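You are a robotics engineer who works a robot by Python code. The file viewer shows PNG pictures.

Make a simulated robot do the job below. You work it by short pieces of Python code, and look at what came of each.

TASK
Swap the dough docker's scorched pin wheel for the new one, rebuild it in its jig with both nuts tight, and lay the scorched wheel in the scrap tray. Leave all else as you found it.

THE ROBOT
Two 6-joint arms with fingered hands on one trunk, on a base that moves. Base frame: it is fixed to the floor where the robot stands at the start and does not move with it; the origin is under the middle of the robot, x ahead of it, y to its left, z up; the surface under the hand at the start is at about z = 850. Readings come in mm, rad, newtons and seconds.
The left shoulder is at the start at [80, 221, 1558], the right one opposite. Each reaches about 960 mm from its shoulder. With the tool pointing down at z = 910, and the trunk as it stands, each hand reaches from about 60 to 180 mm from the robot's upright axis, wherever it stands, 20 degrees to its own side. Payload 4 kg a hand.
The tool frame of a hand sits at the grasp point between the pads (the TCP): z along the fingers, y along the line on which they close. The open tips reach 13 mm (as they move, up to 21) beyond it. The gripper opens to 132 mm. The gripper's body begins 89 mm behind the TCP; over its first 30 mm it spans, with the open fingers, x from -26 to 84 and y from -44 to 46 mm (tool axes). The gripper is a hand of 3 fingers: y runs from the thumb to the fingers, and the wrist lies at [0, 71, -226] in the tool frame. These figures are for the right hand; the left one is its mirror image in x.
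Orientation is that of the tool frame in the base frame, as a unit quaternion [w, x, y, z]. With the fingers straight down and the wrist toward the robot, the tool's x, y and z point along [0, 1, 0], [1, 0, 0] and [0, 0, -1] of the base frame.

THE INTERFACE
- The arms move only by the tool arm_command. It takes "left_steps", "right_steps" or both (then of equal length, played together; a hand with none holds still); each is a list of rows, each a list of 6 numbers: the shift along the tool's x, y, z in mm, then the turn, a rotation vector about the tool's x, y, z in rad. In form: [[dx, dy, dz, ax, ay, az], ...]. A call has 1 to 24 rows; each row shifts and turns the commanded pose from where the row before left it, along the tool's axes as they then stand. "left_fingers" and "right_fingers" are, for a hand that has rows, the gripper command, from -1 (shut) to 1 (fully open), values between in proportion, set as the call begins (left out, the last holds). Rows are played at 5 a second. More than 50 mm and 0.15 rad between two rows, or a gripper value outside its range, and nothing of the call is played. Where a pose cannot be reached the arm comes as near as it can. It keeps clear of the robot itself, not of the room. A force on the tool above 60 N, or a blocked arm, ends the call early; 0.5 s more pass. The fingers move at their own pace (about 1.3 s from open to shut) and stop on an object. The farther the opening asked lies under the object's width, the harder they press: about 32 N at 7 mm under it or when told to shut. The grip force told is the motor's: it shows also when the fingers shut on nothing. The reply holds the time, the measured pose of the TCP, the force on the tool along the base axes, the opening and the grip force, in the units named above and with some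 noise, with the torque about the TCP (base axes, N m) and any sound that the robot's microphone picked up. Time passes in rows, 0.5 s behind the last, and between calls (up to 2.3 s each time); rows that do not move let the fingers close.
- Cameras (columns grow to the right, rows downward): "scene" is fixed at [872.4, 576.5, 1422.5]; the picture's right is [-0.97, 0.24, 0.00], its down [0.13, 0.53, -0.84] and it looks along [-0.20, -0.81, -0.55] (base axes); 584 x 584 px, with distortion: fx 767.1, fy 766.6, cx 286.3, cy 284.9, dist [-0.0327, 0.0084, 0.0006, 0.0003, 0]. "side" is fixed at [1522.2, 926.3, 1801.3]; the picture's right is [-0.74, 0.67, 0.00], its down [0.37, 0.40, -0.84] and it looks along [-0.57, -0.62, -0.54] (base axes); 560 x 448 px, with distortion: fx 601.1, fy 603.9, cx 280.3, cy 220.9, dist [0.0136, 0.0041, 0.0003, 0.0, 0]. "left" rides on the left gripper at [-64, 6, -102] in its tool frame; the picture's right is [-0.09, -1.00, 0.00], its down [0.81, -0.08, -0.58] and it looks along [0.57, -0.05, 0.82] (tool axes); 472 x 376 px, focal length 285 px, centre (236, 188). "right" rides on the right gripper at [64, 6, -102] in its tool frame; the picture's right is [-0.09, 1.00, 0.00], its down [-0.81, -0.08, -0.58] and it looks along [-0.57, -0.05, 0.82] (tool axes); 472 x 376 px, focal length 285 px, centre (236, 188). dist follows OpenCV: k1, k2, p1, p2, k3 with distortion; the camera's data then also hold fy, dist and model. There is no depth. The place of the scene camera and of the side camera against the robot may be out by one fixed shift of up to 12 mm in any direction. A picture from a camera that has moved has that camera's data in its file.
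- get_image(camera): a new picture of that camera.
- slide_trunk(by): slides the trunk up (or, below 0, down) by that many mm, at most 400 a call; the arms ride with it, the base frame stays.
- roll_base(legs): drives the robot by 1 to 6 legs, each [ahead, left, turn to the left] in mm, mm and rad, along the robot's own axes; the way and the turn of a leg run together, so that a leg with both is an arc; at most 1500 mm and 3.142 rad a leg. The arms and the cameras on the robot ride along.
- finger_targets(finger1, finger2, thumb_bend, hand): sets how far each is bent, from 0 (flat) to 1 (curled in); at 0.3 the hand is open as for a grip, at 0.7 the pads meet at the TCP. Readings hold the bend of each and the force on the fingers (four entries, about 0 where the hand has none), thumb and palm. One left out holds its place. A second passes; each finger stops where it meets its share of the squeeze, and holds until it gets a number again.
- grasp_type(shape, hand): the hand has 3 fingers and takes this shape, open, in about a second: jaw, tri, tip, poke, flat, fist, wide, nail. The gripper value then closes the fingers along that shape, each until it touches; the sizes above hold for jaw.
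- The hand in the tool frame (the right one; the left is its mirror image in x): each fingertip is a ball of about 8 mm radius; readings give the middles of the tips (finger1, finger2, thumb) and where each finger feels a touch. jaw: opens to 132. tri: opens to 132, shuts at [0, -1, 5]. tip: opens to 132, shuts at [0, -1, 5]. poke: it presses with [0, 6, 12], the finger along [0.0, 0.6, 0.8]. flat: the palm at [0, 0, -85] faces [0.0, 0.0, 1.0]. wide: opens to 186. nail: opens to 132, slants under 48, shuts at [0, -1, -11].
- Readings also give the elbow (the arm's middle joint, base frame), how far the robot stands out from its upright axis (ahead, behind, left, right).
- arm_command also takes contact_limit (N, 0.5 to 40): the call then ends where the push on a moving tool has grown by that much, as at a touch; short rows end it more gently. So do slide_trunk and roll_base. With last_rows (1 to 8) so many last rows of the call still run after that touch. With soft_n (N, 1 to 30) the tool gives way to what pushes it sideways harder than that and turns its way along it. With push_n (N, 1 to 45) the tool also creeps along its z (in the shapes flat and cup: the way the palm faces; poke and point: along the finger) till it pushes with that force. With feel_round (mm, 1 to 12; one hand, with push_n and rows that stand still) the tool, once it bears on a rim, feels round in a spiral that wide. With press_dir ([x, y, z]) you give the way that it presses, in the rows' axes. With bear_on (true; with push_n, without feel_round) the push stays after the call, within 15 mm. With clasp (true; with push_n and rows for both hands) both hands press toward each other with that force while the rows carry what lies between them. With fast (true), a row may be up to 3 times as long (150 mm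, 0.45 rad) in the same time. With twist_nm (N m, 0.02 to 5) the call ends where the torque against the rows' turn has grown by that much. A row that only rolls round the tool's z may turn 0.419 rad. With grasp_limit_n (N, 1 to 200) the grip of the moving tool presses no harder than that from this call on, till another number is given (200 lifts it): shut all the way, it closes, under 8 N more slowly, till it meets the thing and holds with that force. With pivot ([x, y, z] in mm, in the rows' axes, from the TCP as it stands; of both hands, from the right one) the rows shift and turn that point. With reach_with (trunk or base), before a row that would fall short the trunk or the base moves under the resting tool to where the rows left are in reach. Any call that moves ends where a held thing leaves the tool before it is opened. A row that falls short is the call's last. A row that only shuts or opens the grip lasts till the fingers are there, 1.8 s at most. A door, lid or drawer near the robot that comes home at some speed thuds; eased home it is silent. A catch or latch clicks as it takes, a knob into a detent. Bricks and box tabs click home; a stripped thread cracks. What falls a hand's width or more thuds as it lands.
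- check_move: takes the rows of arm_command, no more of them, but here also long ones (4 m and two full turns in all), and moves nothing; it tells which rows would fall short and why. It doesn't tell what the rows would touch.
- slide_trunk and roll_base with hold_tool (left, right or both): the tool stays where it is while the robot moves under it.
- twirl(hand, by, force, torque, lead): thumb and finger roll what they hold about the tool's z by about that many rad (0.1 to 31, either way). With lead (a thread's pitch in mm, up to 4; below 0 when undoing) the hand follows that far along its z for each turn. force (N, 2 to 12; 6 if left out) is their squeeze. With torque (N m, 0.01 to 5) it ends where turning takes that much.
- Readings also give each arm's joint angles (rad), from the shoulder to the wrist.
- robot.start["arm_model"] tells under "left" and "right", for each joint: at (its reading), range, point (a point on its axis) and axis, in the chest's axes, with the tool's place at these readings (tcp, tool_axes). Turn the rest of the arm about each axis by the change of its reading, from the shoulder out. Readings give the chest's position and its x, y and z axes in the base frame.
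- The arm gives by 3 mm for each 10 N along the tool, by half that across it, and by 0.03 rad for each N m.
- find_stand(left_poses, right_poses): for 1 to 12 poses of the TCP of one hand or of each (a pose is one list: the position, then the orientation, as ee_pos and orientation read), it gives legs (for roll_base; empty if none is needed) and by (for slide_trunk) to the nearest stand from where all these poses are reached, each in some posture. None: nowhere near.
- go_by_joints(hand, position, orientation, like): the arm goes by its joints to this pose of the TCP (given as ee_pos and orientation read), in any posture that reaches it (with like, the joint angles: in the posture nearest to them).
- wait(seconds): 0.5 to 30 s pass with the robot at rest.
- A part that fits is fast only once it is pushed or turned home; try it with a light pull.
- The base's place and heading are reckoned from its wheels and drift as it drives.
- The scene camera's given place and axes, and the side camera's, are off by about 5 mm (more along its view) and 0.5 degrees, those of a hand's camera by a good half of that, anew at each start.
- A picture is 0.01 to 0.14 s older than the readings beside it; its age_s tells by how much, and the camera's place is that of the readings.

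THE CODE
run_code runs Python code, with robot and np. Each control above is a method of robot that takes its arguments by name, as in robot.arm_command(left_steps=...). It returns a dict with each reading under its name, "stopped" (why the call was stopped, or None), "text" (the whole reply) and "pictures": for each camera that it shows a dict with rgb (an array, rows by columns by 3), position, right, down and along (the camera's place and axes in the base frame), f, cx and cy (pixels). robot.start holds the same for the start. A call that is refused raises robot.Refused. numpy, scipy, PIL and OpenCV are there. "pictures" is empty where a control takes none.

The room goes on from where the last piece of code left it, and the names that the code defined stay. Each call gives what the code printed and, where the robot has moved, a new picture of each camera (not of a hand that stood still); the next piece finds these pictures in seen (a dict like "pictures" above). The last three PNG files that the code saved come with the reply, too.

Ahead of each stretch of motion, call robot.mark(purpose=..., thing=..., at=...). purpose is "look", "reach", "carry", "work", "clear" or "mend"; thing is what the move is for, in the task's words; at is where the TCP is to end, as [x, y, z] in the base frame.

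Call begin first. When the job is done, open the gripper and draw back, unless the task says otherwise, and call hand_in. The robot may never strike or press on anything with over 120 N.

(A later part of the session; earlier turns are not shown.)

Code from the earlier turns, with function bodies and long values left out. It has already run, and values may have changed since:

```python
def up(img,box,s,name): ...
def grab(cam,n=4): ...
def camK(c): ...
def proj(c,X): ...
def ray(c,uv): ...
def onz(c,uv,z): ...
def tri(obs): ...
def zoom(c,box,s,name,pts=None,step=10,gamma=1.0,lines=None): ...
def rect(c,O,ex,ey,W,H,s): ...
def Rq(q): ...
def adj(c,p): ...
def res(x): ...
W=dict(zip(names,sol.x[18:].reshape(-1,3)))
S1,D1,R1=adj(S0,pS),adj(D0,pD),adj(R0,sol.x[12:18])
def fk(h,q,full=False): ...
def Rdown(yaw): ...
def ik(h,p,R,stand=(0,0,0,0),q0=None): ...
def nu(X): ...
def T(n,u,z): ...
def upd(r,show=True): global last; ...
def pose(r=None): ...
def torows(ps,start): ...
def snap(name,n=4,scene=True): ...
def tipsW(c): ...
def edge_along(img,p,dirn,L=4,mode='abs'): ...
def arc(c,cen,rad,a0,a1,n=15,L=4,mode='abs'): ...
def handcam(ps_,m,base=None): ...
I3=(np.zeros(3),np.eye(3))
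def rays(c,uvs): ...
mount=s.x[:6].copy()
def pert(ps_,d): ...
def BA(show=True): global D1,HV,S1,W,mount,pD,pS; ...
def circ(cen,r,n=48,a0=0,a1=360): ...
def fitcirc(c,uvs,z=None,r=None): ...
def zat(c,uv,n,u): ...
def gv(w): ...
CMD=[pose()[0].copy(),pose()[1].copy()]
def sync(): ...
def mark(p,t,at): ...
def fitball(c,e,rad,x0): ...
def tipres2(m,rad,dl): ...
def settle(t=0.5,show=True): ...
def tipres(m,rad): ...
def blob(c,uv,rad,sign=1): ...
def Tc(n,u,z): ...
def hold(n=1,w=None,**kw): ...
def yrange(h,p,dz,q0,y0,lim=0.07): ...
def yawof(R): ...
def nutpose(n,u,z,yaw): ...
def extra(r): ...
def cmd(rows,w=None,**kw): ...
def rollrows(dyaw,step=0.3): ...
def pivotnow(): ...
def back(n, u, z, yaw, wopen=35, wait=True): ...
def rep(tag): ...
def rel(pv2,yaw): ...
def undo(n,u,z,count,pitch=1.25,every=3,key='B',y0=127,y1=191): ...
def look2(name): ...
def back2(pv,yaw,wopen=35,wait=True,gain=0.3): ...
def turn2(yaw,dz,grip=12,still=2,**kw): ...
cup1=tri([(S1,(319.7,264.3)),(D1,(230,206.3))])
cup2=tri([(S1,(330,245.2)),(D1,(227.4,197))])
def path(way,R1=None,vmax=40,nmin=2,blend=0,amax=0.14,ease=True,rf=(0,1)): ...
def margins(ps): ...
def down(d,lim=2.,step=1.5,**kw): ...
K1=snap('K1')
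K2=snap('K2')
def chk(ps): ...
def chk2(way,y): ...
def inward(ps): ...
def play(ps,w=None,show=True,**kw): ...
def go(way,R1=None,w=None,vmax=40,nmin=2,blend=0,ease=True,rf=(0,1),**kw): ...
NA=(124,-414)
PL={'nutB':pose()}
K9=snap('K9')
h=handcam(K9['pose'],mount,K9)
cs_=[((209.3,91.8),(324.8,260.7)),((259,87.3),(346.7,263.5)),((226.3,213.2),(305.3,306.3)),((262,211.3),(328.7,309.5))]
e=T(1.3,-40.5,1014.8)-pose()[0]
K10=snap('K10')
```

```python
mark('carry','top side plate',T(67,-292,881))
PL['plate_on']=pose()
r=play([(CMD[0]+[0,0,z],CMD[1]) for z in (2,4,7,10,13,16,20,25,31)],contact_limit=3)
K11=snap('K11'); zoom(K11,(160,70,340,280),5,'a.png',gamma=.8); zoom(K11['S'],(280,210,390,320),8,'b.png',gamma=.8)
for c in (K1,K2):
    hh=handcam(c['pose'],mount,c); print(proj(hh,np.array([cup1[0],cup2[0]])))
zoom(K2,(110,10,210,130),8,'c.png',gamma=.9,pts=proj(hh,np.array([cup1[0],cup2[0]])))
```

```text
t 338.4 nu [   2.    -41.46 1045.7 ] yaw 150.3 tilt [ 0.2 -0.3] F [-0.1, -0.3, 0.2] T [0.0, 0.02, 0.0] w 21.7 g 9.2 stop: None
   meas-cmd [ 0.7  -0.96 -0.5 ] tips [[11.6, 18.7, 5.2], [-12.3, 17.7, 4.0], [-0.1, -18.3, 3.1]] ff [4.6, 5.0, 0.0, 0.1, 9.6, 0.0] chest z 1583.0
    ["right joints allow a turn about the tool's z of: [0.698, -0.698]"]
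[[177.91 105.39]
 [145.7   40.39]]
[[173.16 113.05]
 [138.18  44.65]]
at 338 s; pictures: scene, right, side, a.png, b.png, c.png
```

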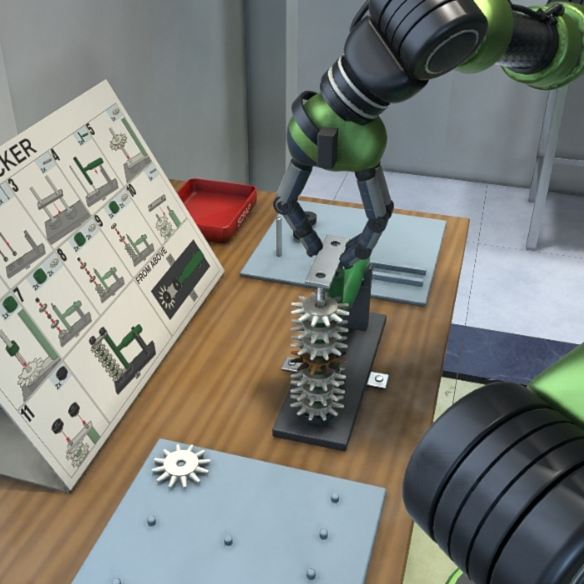

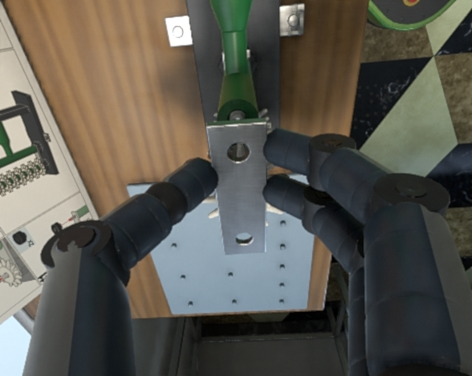

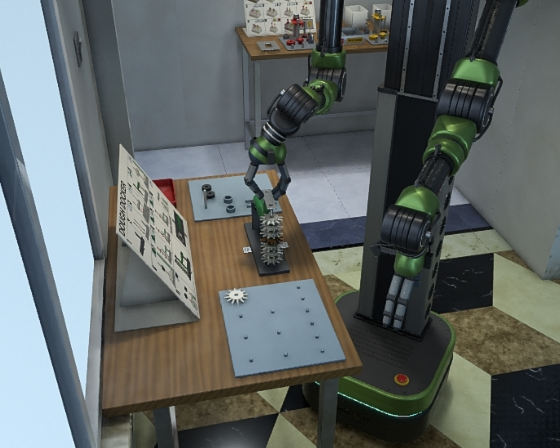

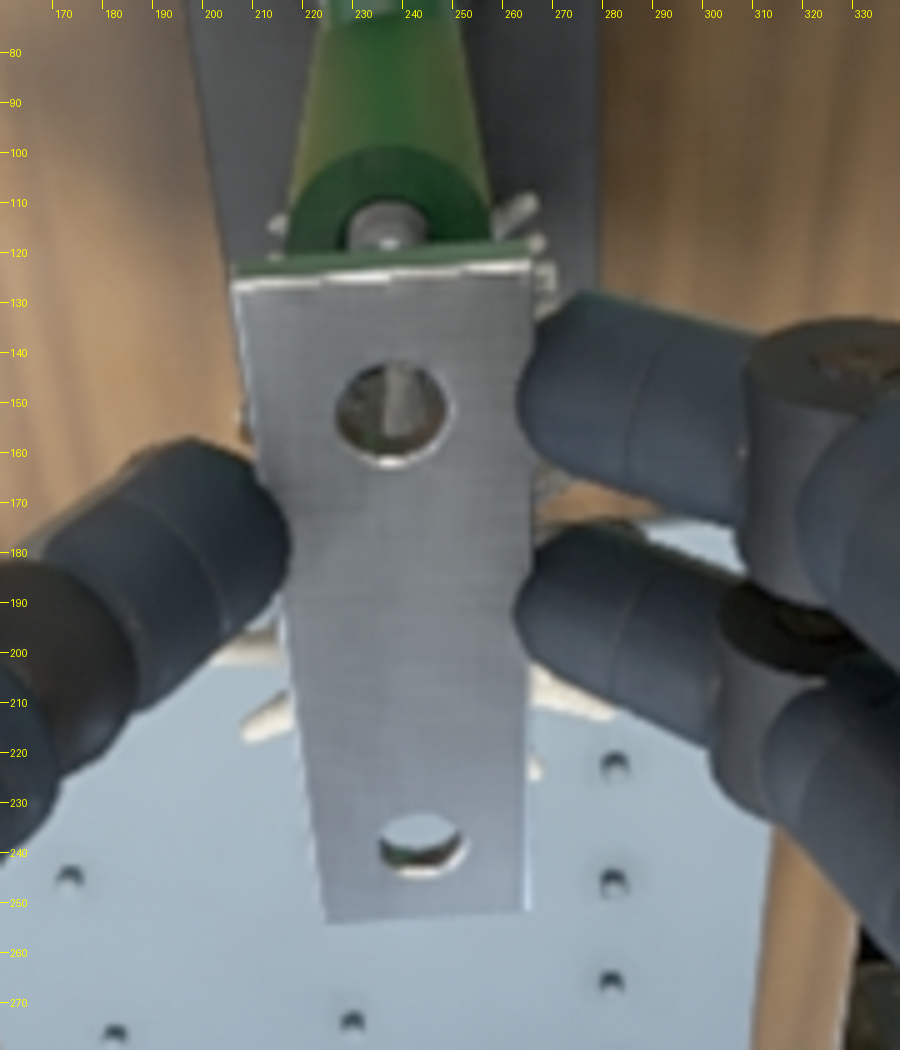

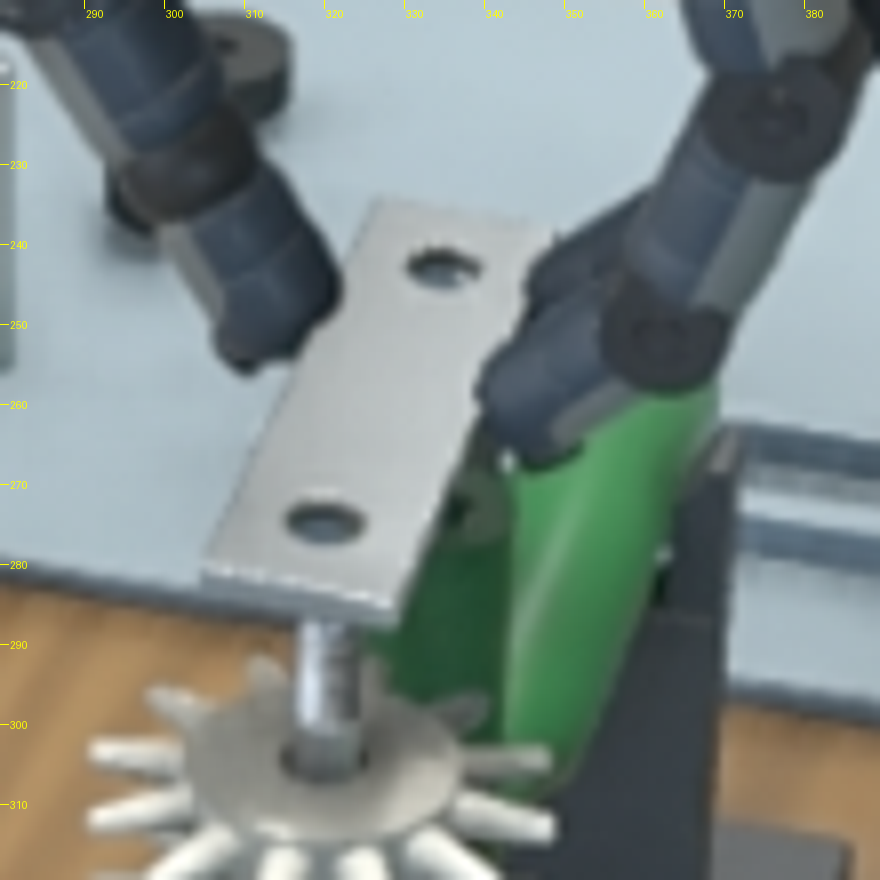

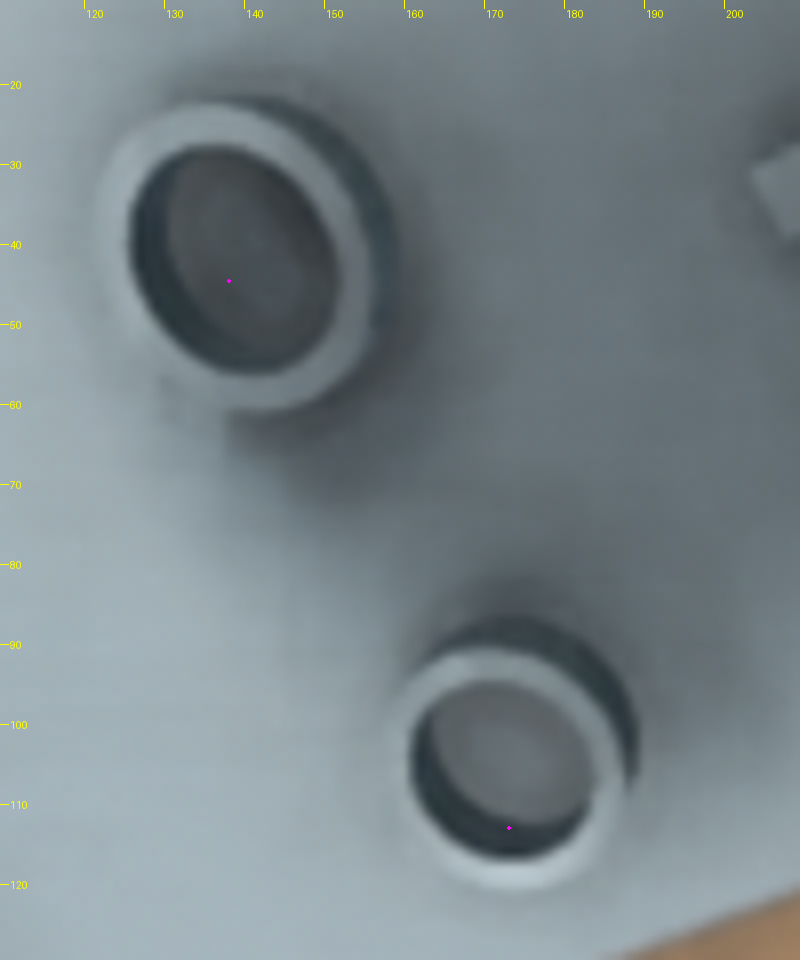

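```python
c1,e1=tri([(hh,(172.8,105.6)),(S1,(319.7,264.6))]); c2,e2=tri([(hh,(138.7,42)),(S1,(330,245.2))]); print(nu(c1),e1,nu(c2),e2)
c1n=nu(c1)
for y,du in((150,-17),(147,-16),(144,-15)):
    R=Rdown(y); tcp=T(c1n[0],c1n[1],0)-du*R[:,0]; tn=nu(tcp)
    ps=path([T(45,-130,1040),T(78,-255,985),T(tn[0],tn[1],930),T(tn[0],tn[1],893)],R,blend=25)
    ps2=ps+[(T(tn[0],tn[1],878),R)]
    t=chk(ps2); print(y,tn,inward(ps2),t[:100])
    if t.startswith('every') and inward(ps2).max()<=46: break
else: raise RuntimeError('no path')
r=play(ps,w=0,grasp_limit_n=14)
K12=snap('K12'); zoom(K12,(140,70,360,280),5,'a.png',gamma=.8); zoom(K12['S'],(280,200,390,310),8,'b.png',gamma=.8)
```

```text
[  67.43 -279.42  873.28] [1.4, 1.4] [  66.71 -334.15  874.16] [0.7, 0.7]
150 [  67.43 -296.42    0.  ] [ 2. -0. -1.  1.  6. 15. 26. 37. 46. 52. 52. 49. 47.] every row is in reach
147 [  66.59 -295.39    0.  ] [ 2. -0. -1.  1.  6. 14. 25. 35. 45. 50. 50. 48. 45.] every row is in reach
144 [  65.86 -294.33    0.  ] [ 2. -0. -1.  1.  5. 14. 24. 34. 43. 49. 48. 46. 43.] every row is in reach
Traceback (most recent call last):
  File "code52", line 10, in <module>
    else: raise RuntimeError('no path')
          ^^^^^^^^^^^^^^^^^^^^^^^^^^^^^
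RuntimeError: no path
at 338 s; pictures: scene, side
```

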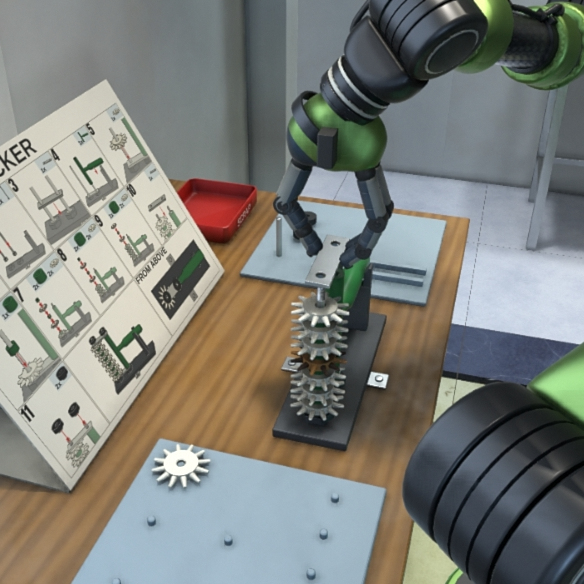

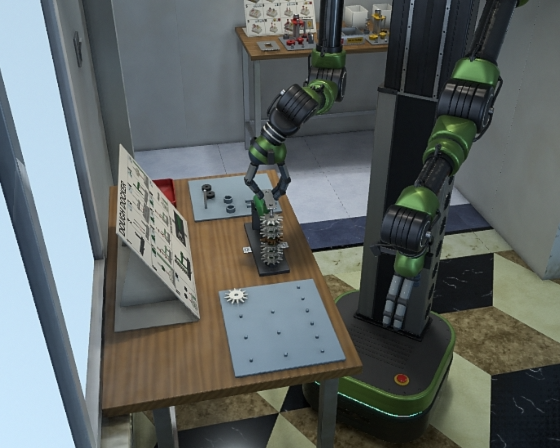

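```python
R=Rdown(146); tcp=T(c1n[0],c1n[1],0)+14.5*R[:,0]; tn=nu(tcp)
ps=path([T(50,-120,1035),T(82,-240,975),T(tn[0]+3,tn[1]+6,915),T(tn[0],tn[1],893)],R,blend=25)
ps2=ps+[(T(tn[0],tn[1],878),R)]
t=chk(ps2); print(tn,inward(ps2),t[:100]); assert t.startswith('every')
r=play(ps,w=0,grasp_limit_n=14)
K12=snap('K12'); zoom(K12,(140,70,360,280),5,'a.png',gamma=.8); zoom(K12['S'],(280,200,390,310),8,'b.png',gamma=.8)
```

```text
[  66.42 -293.88    0.  ] [ 2. -0. -1.  1.  7. 15. 24. 34. 41. 45. 47. 44.] every row is in reach
t 341.1 nu [  66.77 -292.85  893.2 ] yaw 146.3 tilt [-0.1 -0.1] F [-0.3, -0.7, -1.4] T [-0.02, 0.03, 0.06] w 21.2 g 14.4 stop: None
   meas-cmd [0.35 1.03 0.2 ] tips [[11.0, 17.8, 4.2], [-12.5, 17.2, 5.4], [0.1, -17.7, 3.6]] ff [6.3, 7.0, 0.1, 0.0, 13.2, 0.1] chest z 1581.9
    ["right joints allow a turn about the tool's z of: [2.094, -0.175]"]
at 341 s; pictures: scene, right, side, a.png, b.png
```

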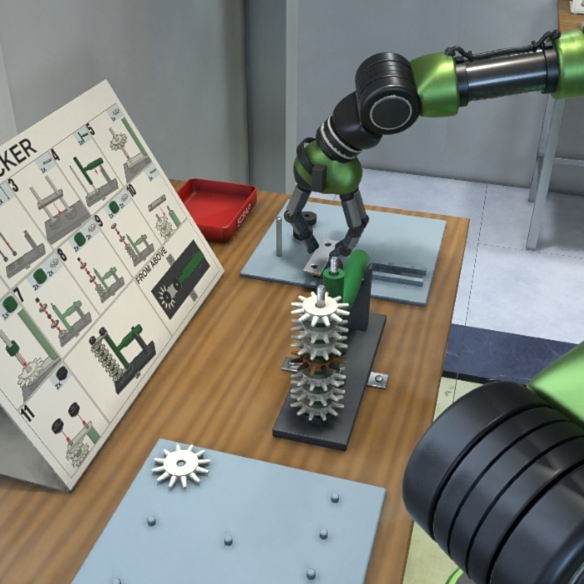

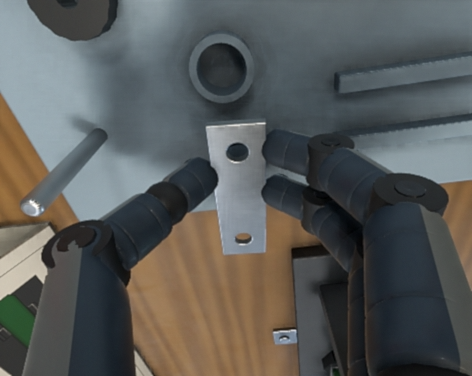

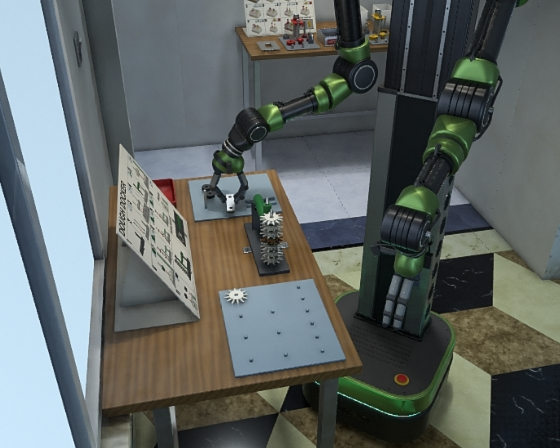

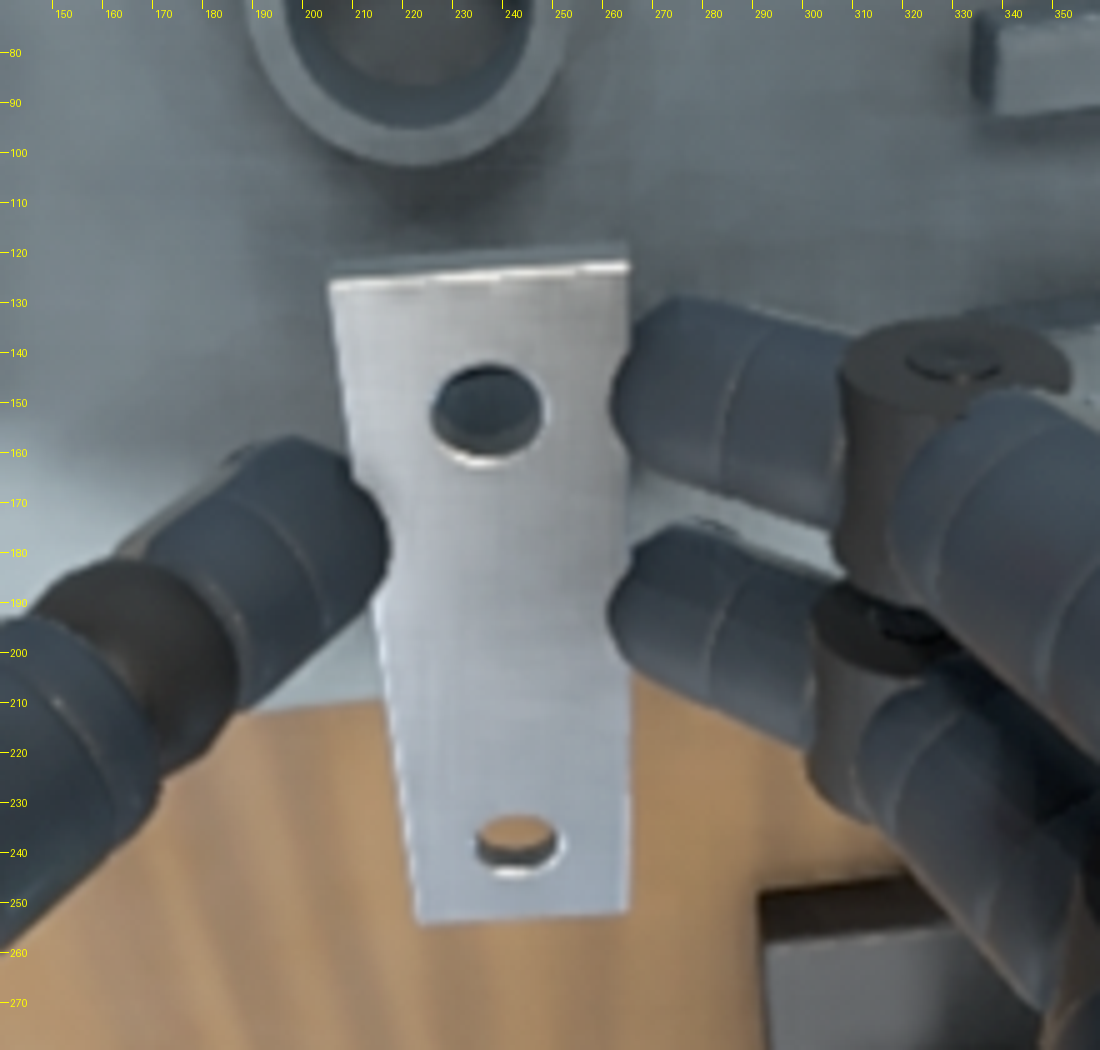

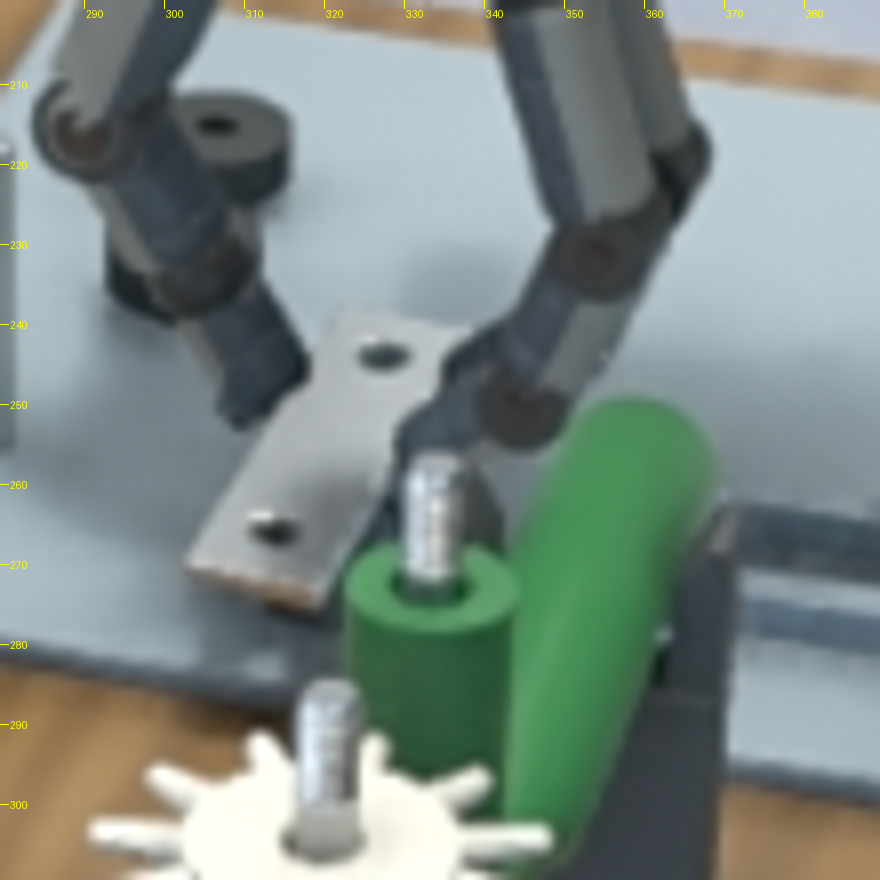

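```python
h=handcam(K12['pose'],mount,K12)
e=arc(K12,(221.5,68),25,0,345,24,L=5)
X,r_,sd=fitcirc(h,e,873.3); print('cup2',nu(X),r_,sd)
hB=tri([(h,(237.3,152)),(S1,(327,243.5))])[0]; hA=tri([(h,(243,238.5)),(S1,(313.3,265.2))])[0]; print(nu(hA),nu(hB),nu((hA+hB)/2))
```

```text
cup2 [  67.54 -333.64  873.3 ] 10.23601772421249 0.021999268088363333
[  70.6  -252.03  888.36] [  65.31 -305.77  893.12] [  67.95 -278.9   890.74]
at 341 s; pictures: none, as the robot has not moved
```

```python
r=down(16,lim=2.5,step=1.5)
PL['plate']=pose(); CMD[1]=Rdown(146)
K13=snap('K13'); zoom(K13,(140,70,360,280),4,'a.png',gamma=.8)
assert r['stopped'] and pose()[0][2]<884
mark('clear','top side plate',T(67,-294,905))
r=hold(1,w=36)
r=go(CMD[0]+[0,0,25],nmin=3)
K14=snap('K14'); zoom(K14,(140,50,360,260),4,'b.png',gamma=.8); zoom(K14['S'],(280,200,390,310),8,'c.png',gamma=.8)
```

```text
t 344.1 nu [  66.24 -292.93  879.9 ] yaw 146.1 tilt [0.1 0.1] F [-0.3, -0.3, 1.0] T [-0.02, 0.02, 0.02] w 21.4 g 13.3 stop: stopped in row 11 (right hand): the force on the tool changed by as much as was asked; the commanded pose now lies on the row's line, as far along as the tool got
   meas-cmd [0. 0. 0.] tips [[11.0, 17.8, 4.2], [-12.5, 17.2, 5.4], [0.0, -17.9, 3.2]] ff [6.1, 8.0, 0.0, 0.0, 13.6, 0.0] chest z 1581.9
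    ["right joints allow a turn about the tool's z of: [2.269, -0.175]", "stopped in row 11 (right hand): the force on the tool changed by as much as was asked; the commanded pose now lies on the row's line, as far along as the tool got"]
t 345.2 nu [  67.04 -292.92  879.2 ] yaw 146.1 tilt [ 0.1 -0.1] F [-0.5, 0.2, 0.5] T [-0.01, 0.02, 0.01] w 36.4 g 0.1 stop: None
   meas-cmd [ 0.81  0.   -0.7 ] tips [[12.1, 24.8, 4.8], [-12.0, 24.9, 4.8], [-0.5, -26.8, 3.9]] ff [0.0, 0.0, 0.0, 0.0, 0.0, 0.0] chest z 1581.9
    ["right joints allow a turn about the tool's z of: [2.269, -0.175]"]
t 346.4 nu [  66.34 -293.91  904.4 ] yaw 146.1 tilt [ 0.1 -0.1] F [0.1, -1.1, -0.7] T [-0.05, -0.01, 0.06] w 37.4 g 0.0 stop: None
   meas-cmd [ 0.1  -0.98 -0.5 ] tips [[12.1, 24.8, 4.8], [-11.3, 26.4, 5.2], [-0.5, -26.8, 3.9]] ff [0.1, 0.1, 0.0, 0.1, 0.0, 0.0] chest z 1581.9
    ["right joints allow a turn about the tool's z of: [2.094, -0.175]"]
at 346 s; pictures: scene, right, side, a.png, b.png, c.png
```

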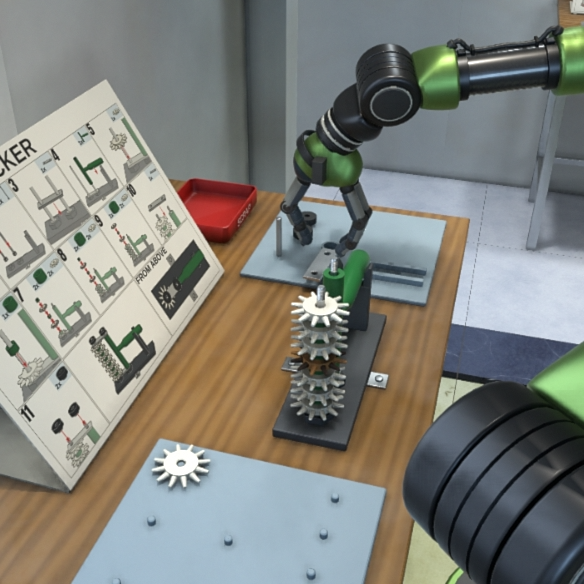

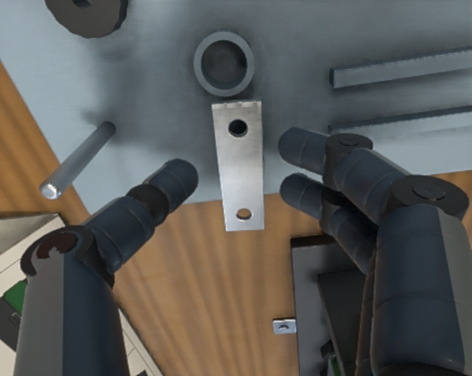

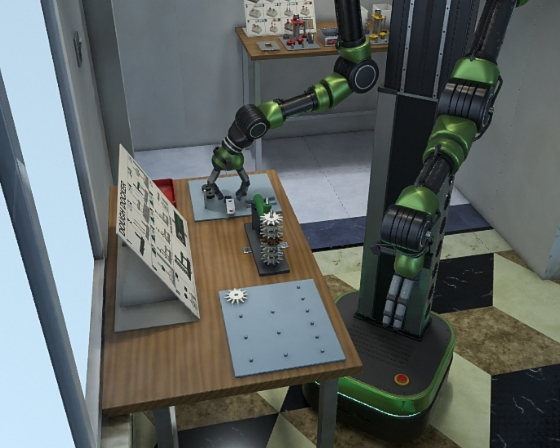

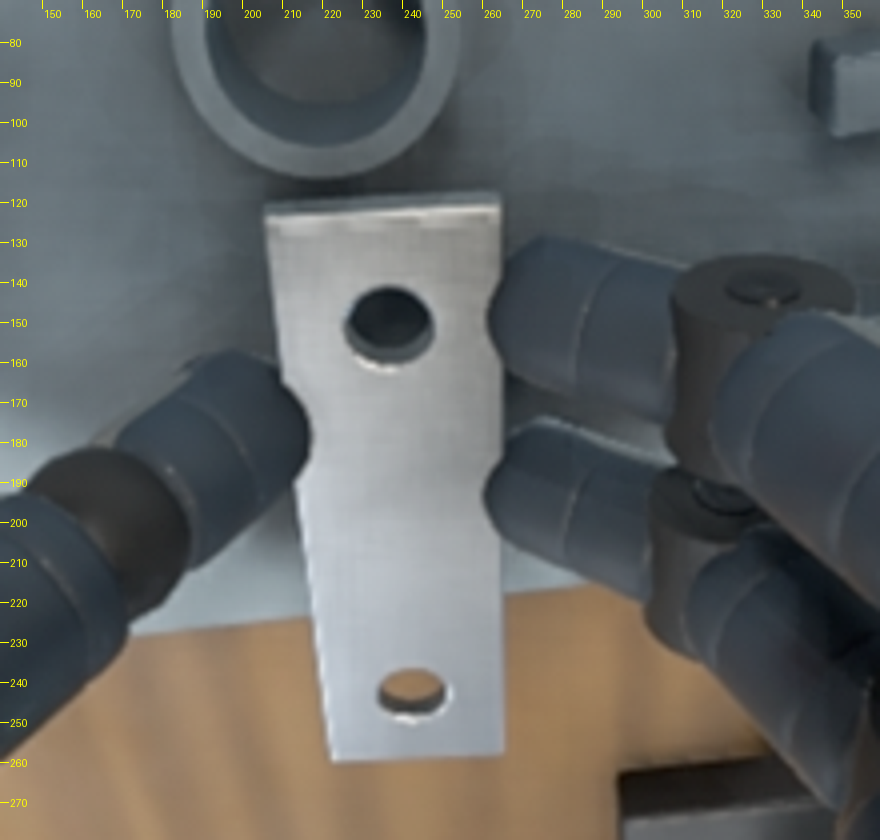

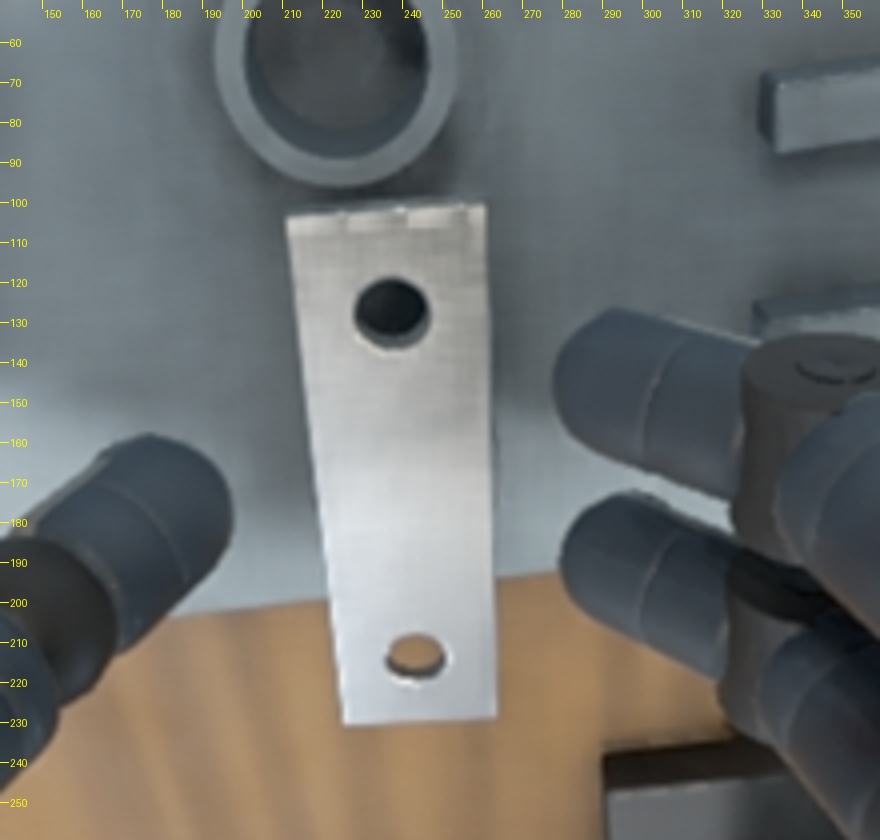

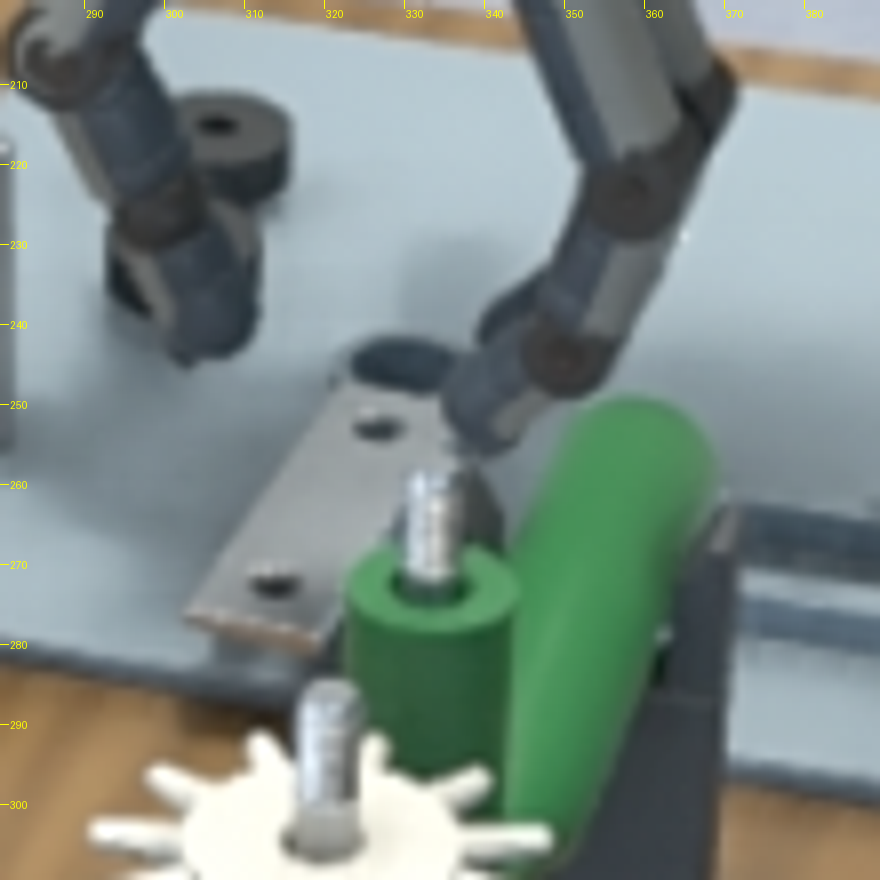

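```python
YW=163.5
mark('reach','top pin wheel',T(1,1.8,1018))
r=go([T(72,-280,935),T(80,-225,990),T(35,-70,1068),T(1,1.8,1072)],Rdown(YW),blend=25,vmax=45,rf=(.4,1))
r=upd(robot.grasp_type(shape='jaw',hand='right'))
r=go(T(1,1.8,1052),w=66,nmin=6)
r=settle()
M1=snap('M1'); h=handcam(M1['pose'],mount,M1)
zoom(h,(150,60,340,250),6,'a.png',gamma=1.0,pts=proj(h,np.vstack([W['A'],W['B']])))
zoom(M1['S'],(255,215,395,345),8,'b.png',gamma=.8,pts=proj(M1['S'],tipsW(M1)))
```

```text
t 349.2 nu [  -0.2     1.15 1071.8 ] yaw 163.7 tilt [ 0.1 -0.2] F [0.6, 0.6, -0.8] T [-0.06, 0.03, -0.03] w 37.4 g 0.0 stop: None
   meas-cmd [-1.2  -0.65 -0.2 ] tips [[12.1, 24.8, 4.8], [-11.3, 26.4, 5.2], [-0.5, -26.8, 3.9]] ff [0.1, 0.1, 0.0, 0.0, 0.1, 0.1] chest z 1582.1
    ["right joints allow a turn about the tool's z of: [0.873, -0.524]"]
t 350.1 nu [  -0.03    1.25 1071.9 ] yaw 163.7 tilt [ 0.1 -0. ] F [0.3, 0.5, 0.7] T [-0.02, 0.01, 0.0] w 131.4 g 0.0 stop: None
t 351.9 nu [   2.27    1.66 1051.3 ] yaw 163.7 tilt [ 0.1 -0. ] F [0.5, -0.2, 0.5] T [-0.02, 0.01, -0.01] w 64.9 g 0.0 stop: None
   meas-cmd [ 1.27 -0.14 -0.7 ] tips [[11.8, 41.4, 4.9], [-12.2, 40.3, 5.1], [0.6, -40.5, 4.1]] ff [0.0, 0.1, 0.1, 0.0, 0.0, 0.0] chest z 1582.1
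    ["right joints allow a turn about the tool's z of: [0.873, -0.524]"]
t 352.4 nu [   2.19    1.61 1051.3 ] yaw 163.7 tilt [ 0.1 -0. ] F [0.1, 0.3, 0.3] T [-0.01, -0.02, 0.01] w 65.6 g 0.2 stop: None
   meas-cmd [ 1.19 -0.19 -0.7 ] tips [[11.8, 41.4, 4.9], [-12.1, 40.5, 4.8], [-0.2, -41.3, 4.0]] [0.5, 0.5, 0.5] ff [0.0, 0.1, 0.0, 0.0, 0.1, 0.1]
at 352 s; pictures: scene, right, side, a.png, b.png
```

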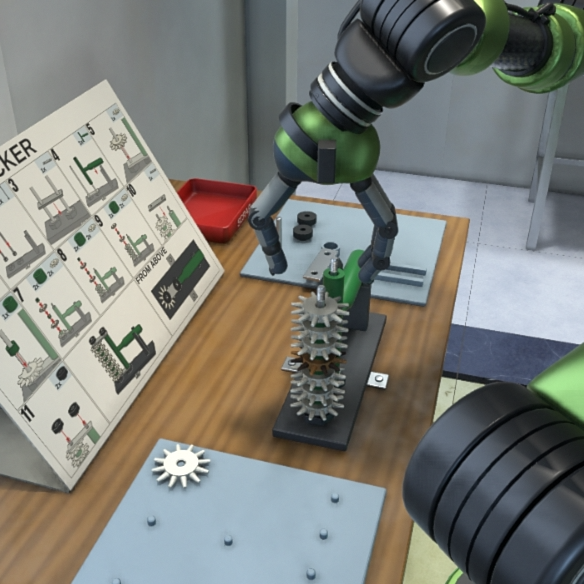

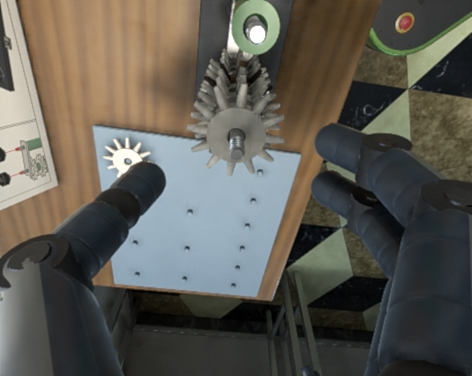

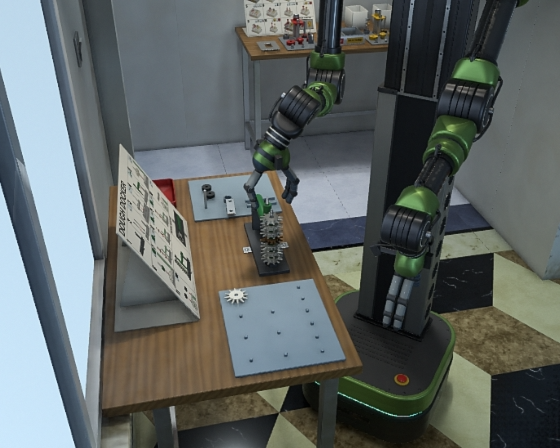

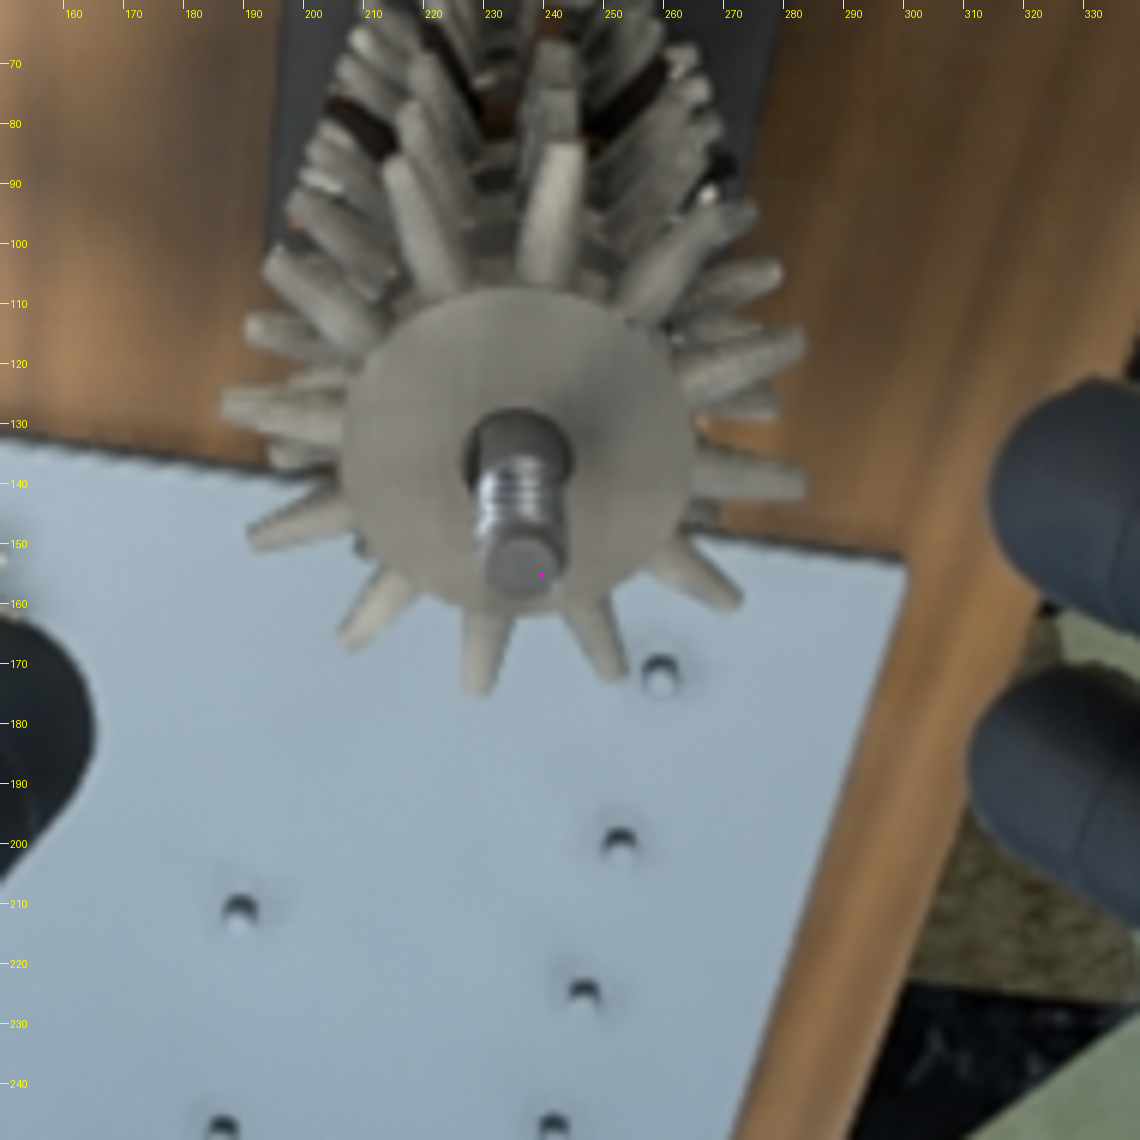

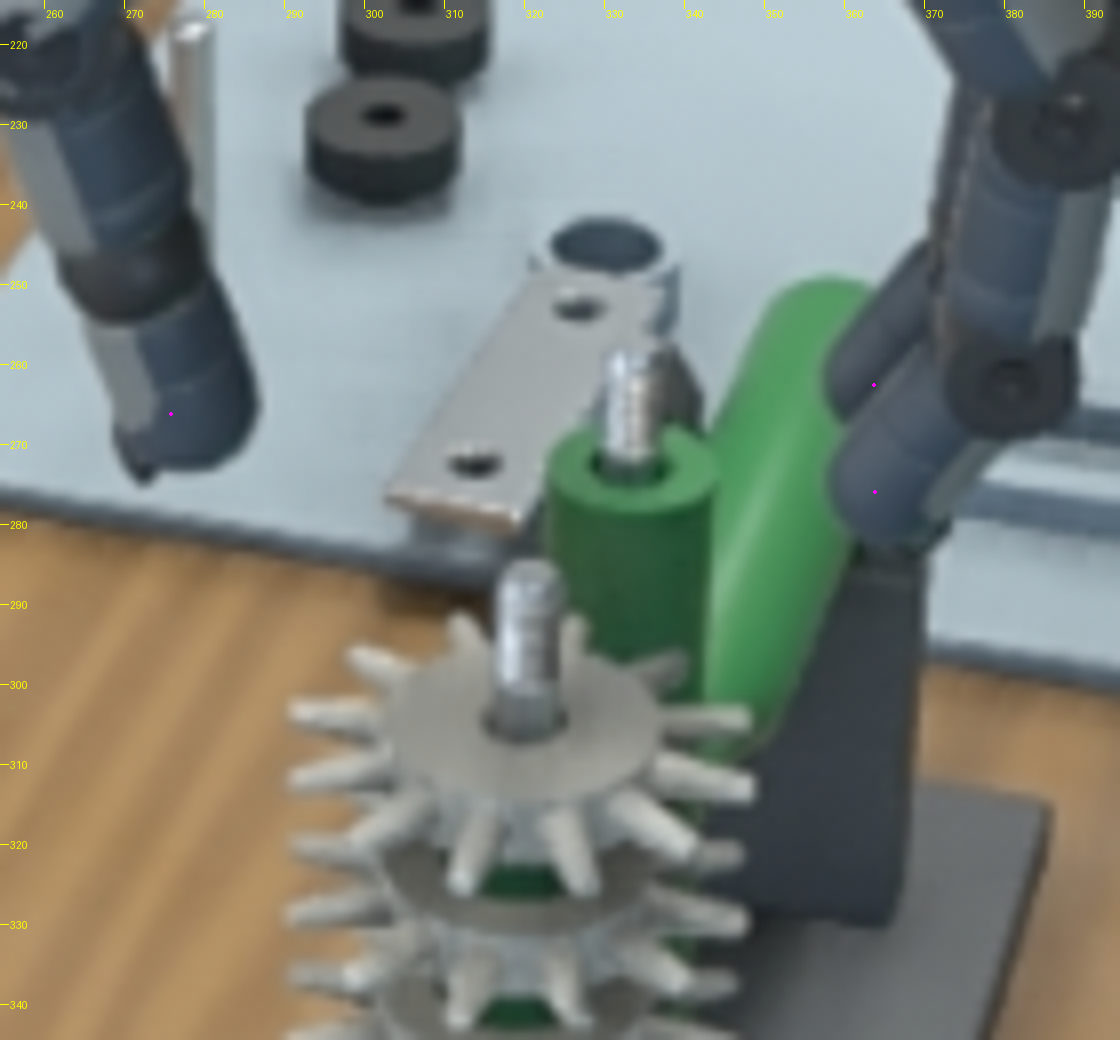

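```python
def tool_on_z(uv,zt):  # point in the tool frame on the plane z_tool=zt
    return onz(handcam(I3,mount),uv,zt)
pins=[(243,83.3),(215,86.7),(194,102.5),(186,127.5),(190.7,149),(206.5,166.5),(228.7,175),(252,172.3),(272.5,159.7),(283.3,140),(283,116.5),(267.5,94.5)]
zt=1051.3-1002.3
Pp=np.array([tool_on_z(p,zt) for p in pins]); cen=Pp.mean(0); d=Pp-cen
print(cen,np.linalg.norm(d,axis=1),(np.degrees(np.arctan2(d[:,1],d[:,0]))%30).round(1))
print('hole',tool_on_z((235.3,135.7),zt-4),'tip',tool_on_z((236.3,154),1051.3-1027.3))
ct=handcam(I3,mount)
e=arc(M1,(235.5,135),28,0,345,48,L=3)
X,r_,sd=fitcirc(ct,e,zt-4); print(X,r_,sd)
e=arc(M1,(235.3,135.7),8.3,150,390,20,L=2.5)
X,r_,sd=fitcirc(ct,e,zt-4); print(X,r_,sd)
p,R=M1['pose']; print(nu(p+R@cen))
```

```text
[-0.61 -1.42 49.  ] [28.3  28.31 28.55 28.19 28.35 28.39 28.63 28.35 28.56 28.39 28.42 28.1 ] [13.4 13.2 14.  12.4 14.4 13.9 13.4 13.2 12.3 13.4 14.2 12.7]
hole [-0.22 -1.32 45.  ] tip [-0.62 -0.81 24.  ]
[-0.75 -1.18 45.  ] 16.83281350863289 0.633999835971997
[-0.5  -0.98 45.  ] 5.163853469570407 0.4021099339887803
[   3.51    2.5  1002.3 ]
at 352 s; pictures: none, as the robot has not moved
```

```python
def shift_tool(dx,dy,dz): return CMD[0]+CMD[1]@np.array([dx,dy,dz])
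r=go(shift_tool(-0.6,0.2,49-10.3),nmin=4)
M2=snap('M2')
r=hold(3,w=0,grasp_limit_n=8)
r=settle()
M3=snap('M3')
zoom(M2,(140,90,350,260),4,'a.png'); zoom(M3,(140,90,350,260),5,'b.png'); zoom(M3['S'],(255,245,395,345),8,'c.png',gamma=.8)
```

```text
t 353.6 nu [   0.09    2.25 1013.4 ] yaw 163.7 tilt [-0.  -0.1] F [0.8, 0.2, -0.7] T [0.02, -0.01, 0.05] w 65.6 g 0.0 stop: None
   meas-cmd [-0.58 -0.09  0.1 ] tips [[11.8, 41.4, 4.9], [-12.1, 40.5, 4.8], [-0.2, -41.3, 4.0]] ff [0.0, 0.1, 0.1, 0.1, 0.0, 0.0] chest z 1582.1
    ["right joints allow a turn about the tool's z of: [1.047, -0.524]"]
t 355.7 nu [   0.14    2.16 1013.8 ] yaw 163.7 tilt [ 0.1 -0. ] F [0.7, 0.4, 3.5] T [0.02, 0.0, 0.01] w 29.5 g 0.1 stop: None
   meas-cmd [-0.53 -0.18  0.5 ] tips [[12.6, 26.0, 5.7], [-11.5, 31.2, 6.4], [-0.2, -20.0, 4.6]] ff [0.0, 2.9, 0.1, 0.0, 4.5, 0.0] chest z 1582.2
    ["right joints allow a turn about the tool's z of: [1.047, -0.524]"]
t 356.3 nu [   0.45    1.42 1013.6 ] yaw 163.6 tilt [0.2 0.1] F [1.1, 0.0, 3.8] T [0.0, -0.03, 0.01] w 25.1 g 0.1 stop: None
   meas-cmd [-0.21 -0.92  0.3 ] tips [[12.1, 27.1, 6.4], [-11.8, 34.3, 6.2], [-0.1, -16.8, 5.5]] [0.58, 0.54, 0.67] ff [2.2, 2.2, 0.0, 0.0, 8.0, 0.0]
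at 357 s; pictures: scene, right, side, a.png, b.png, c.png
```

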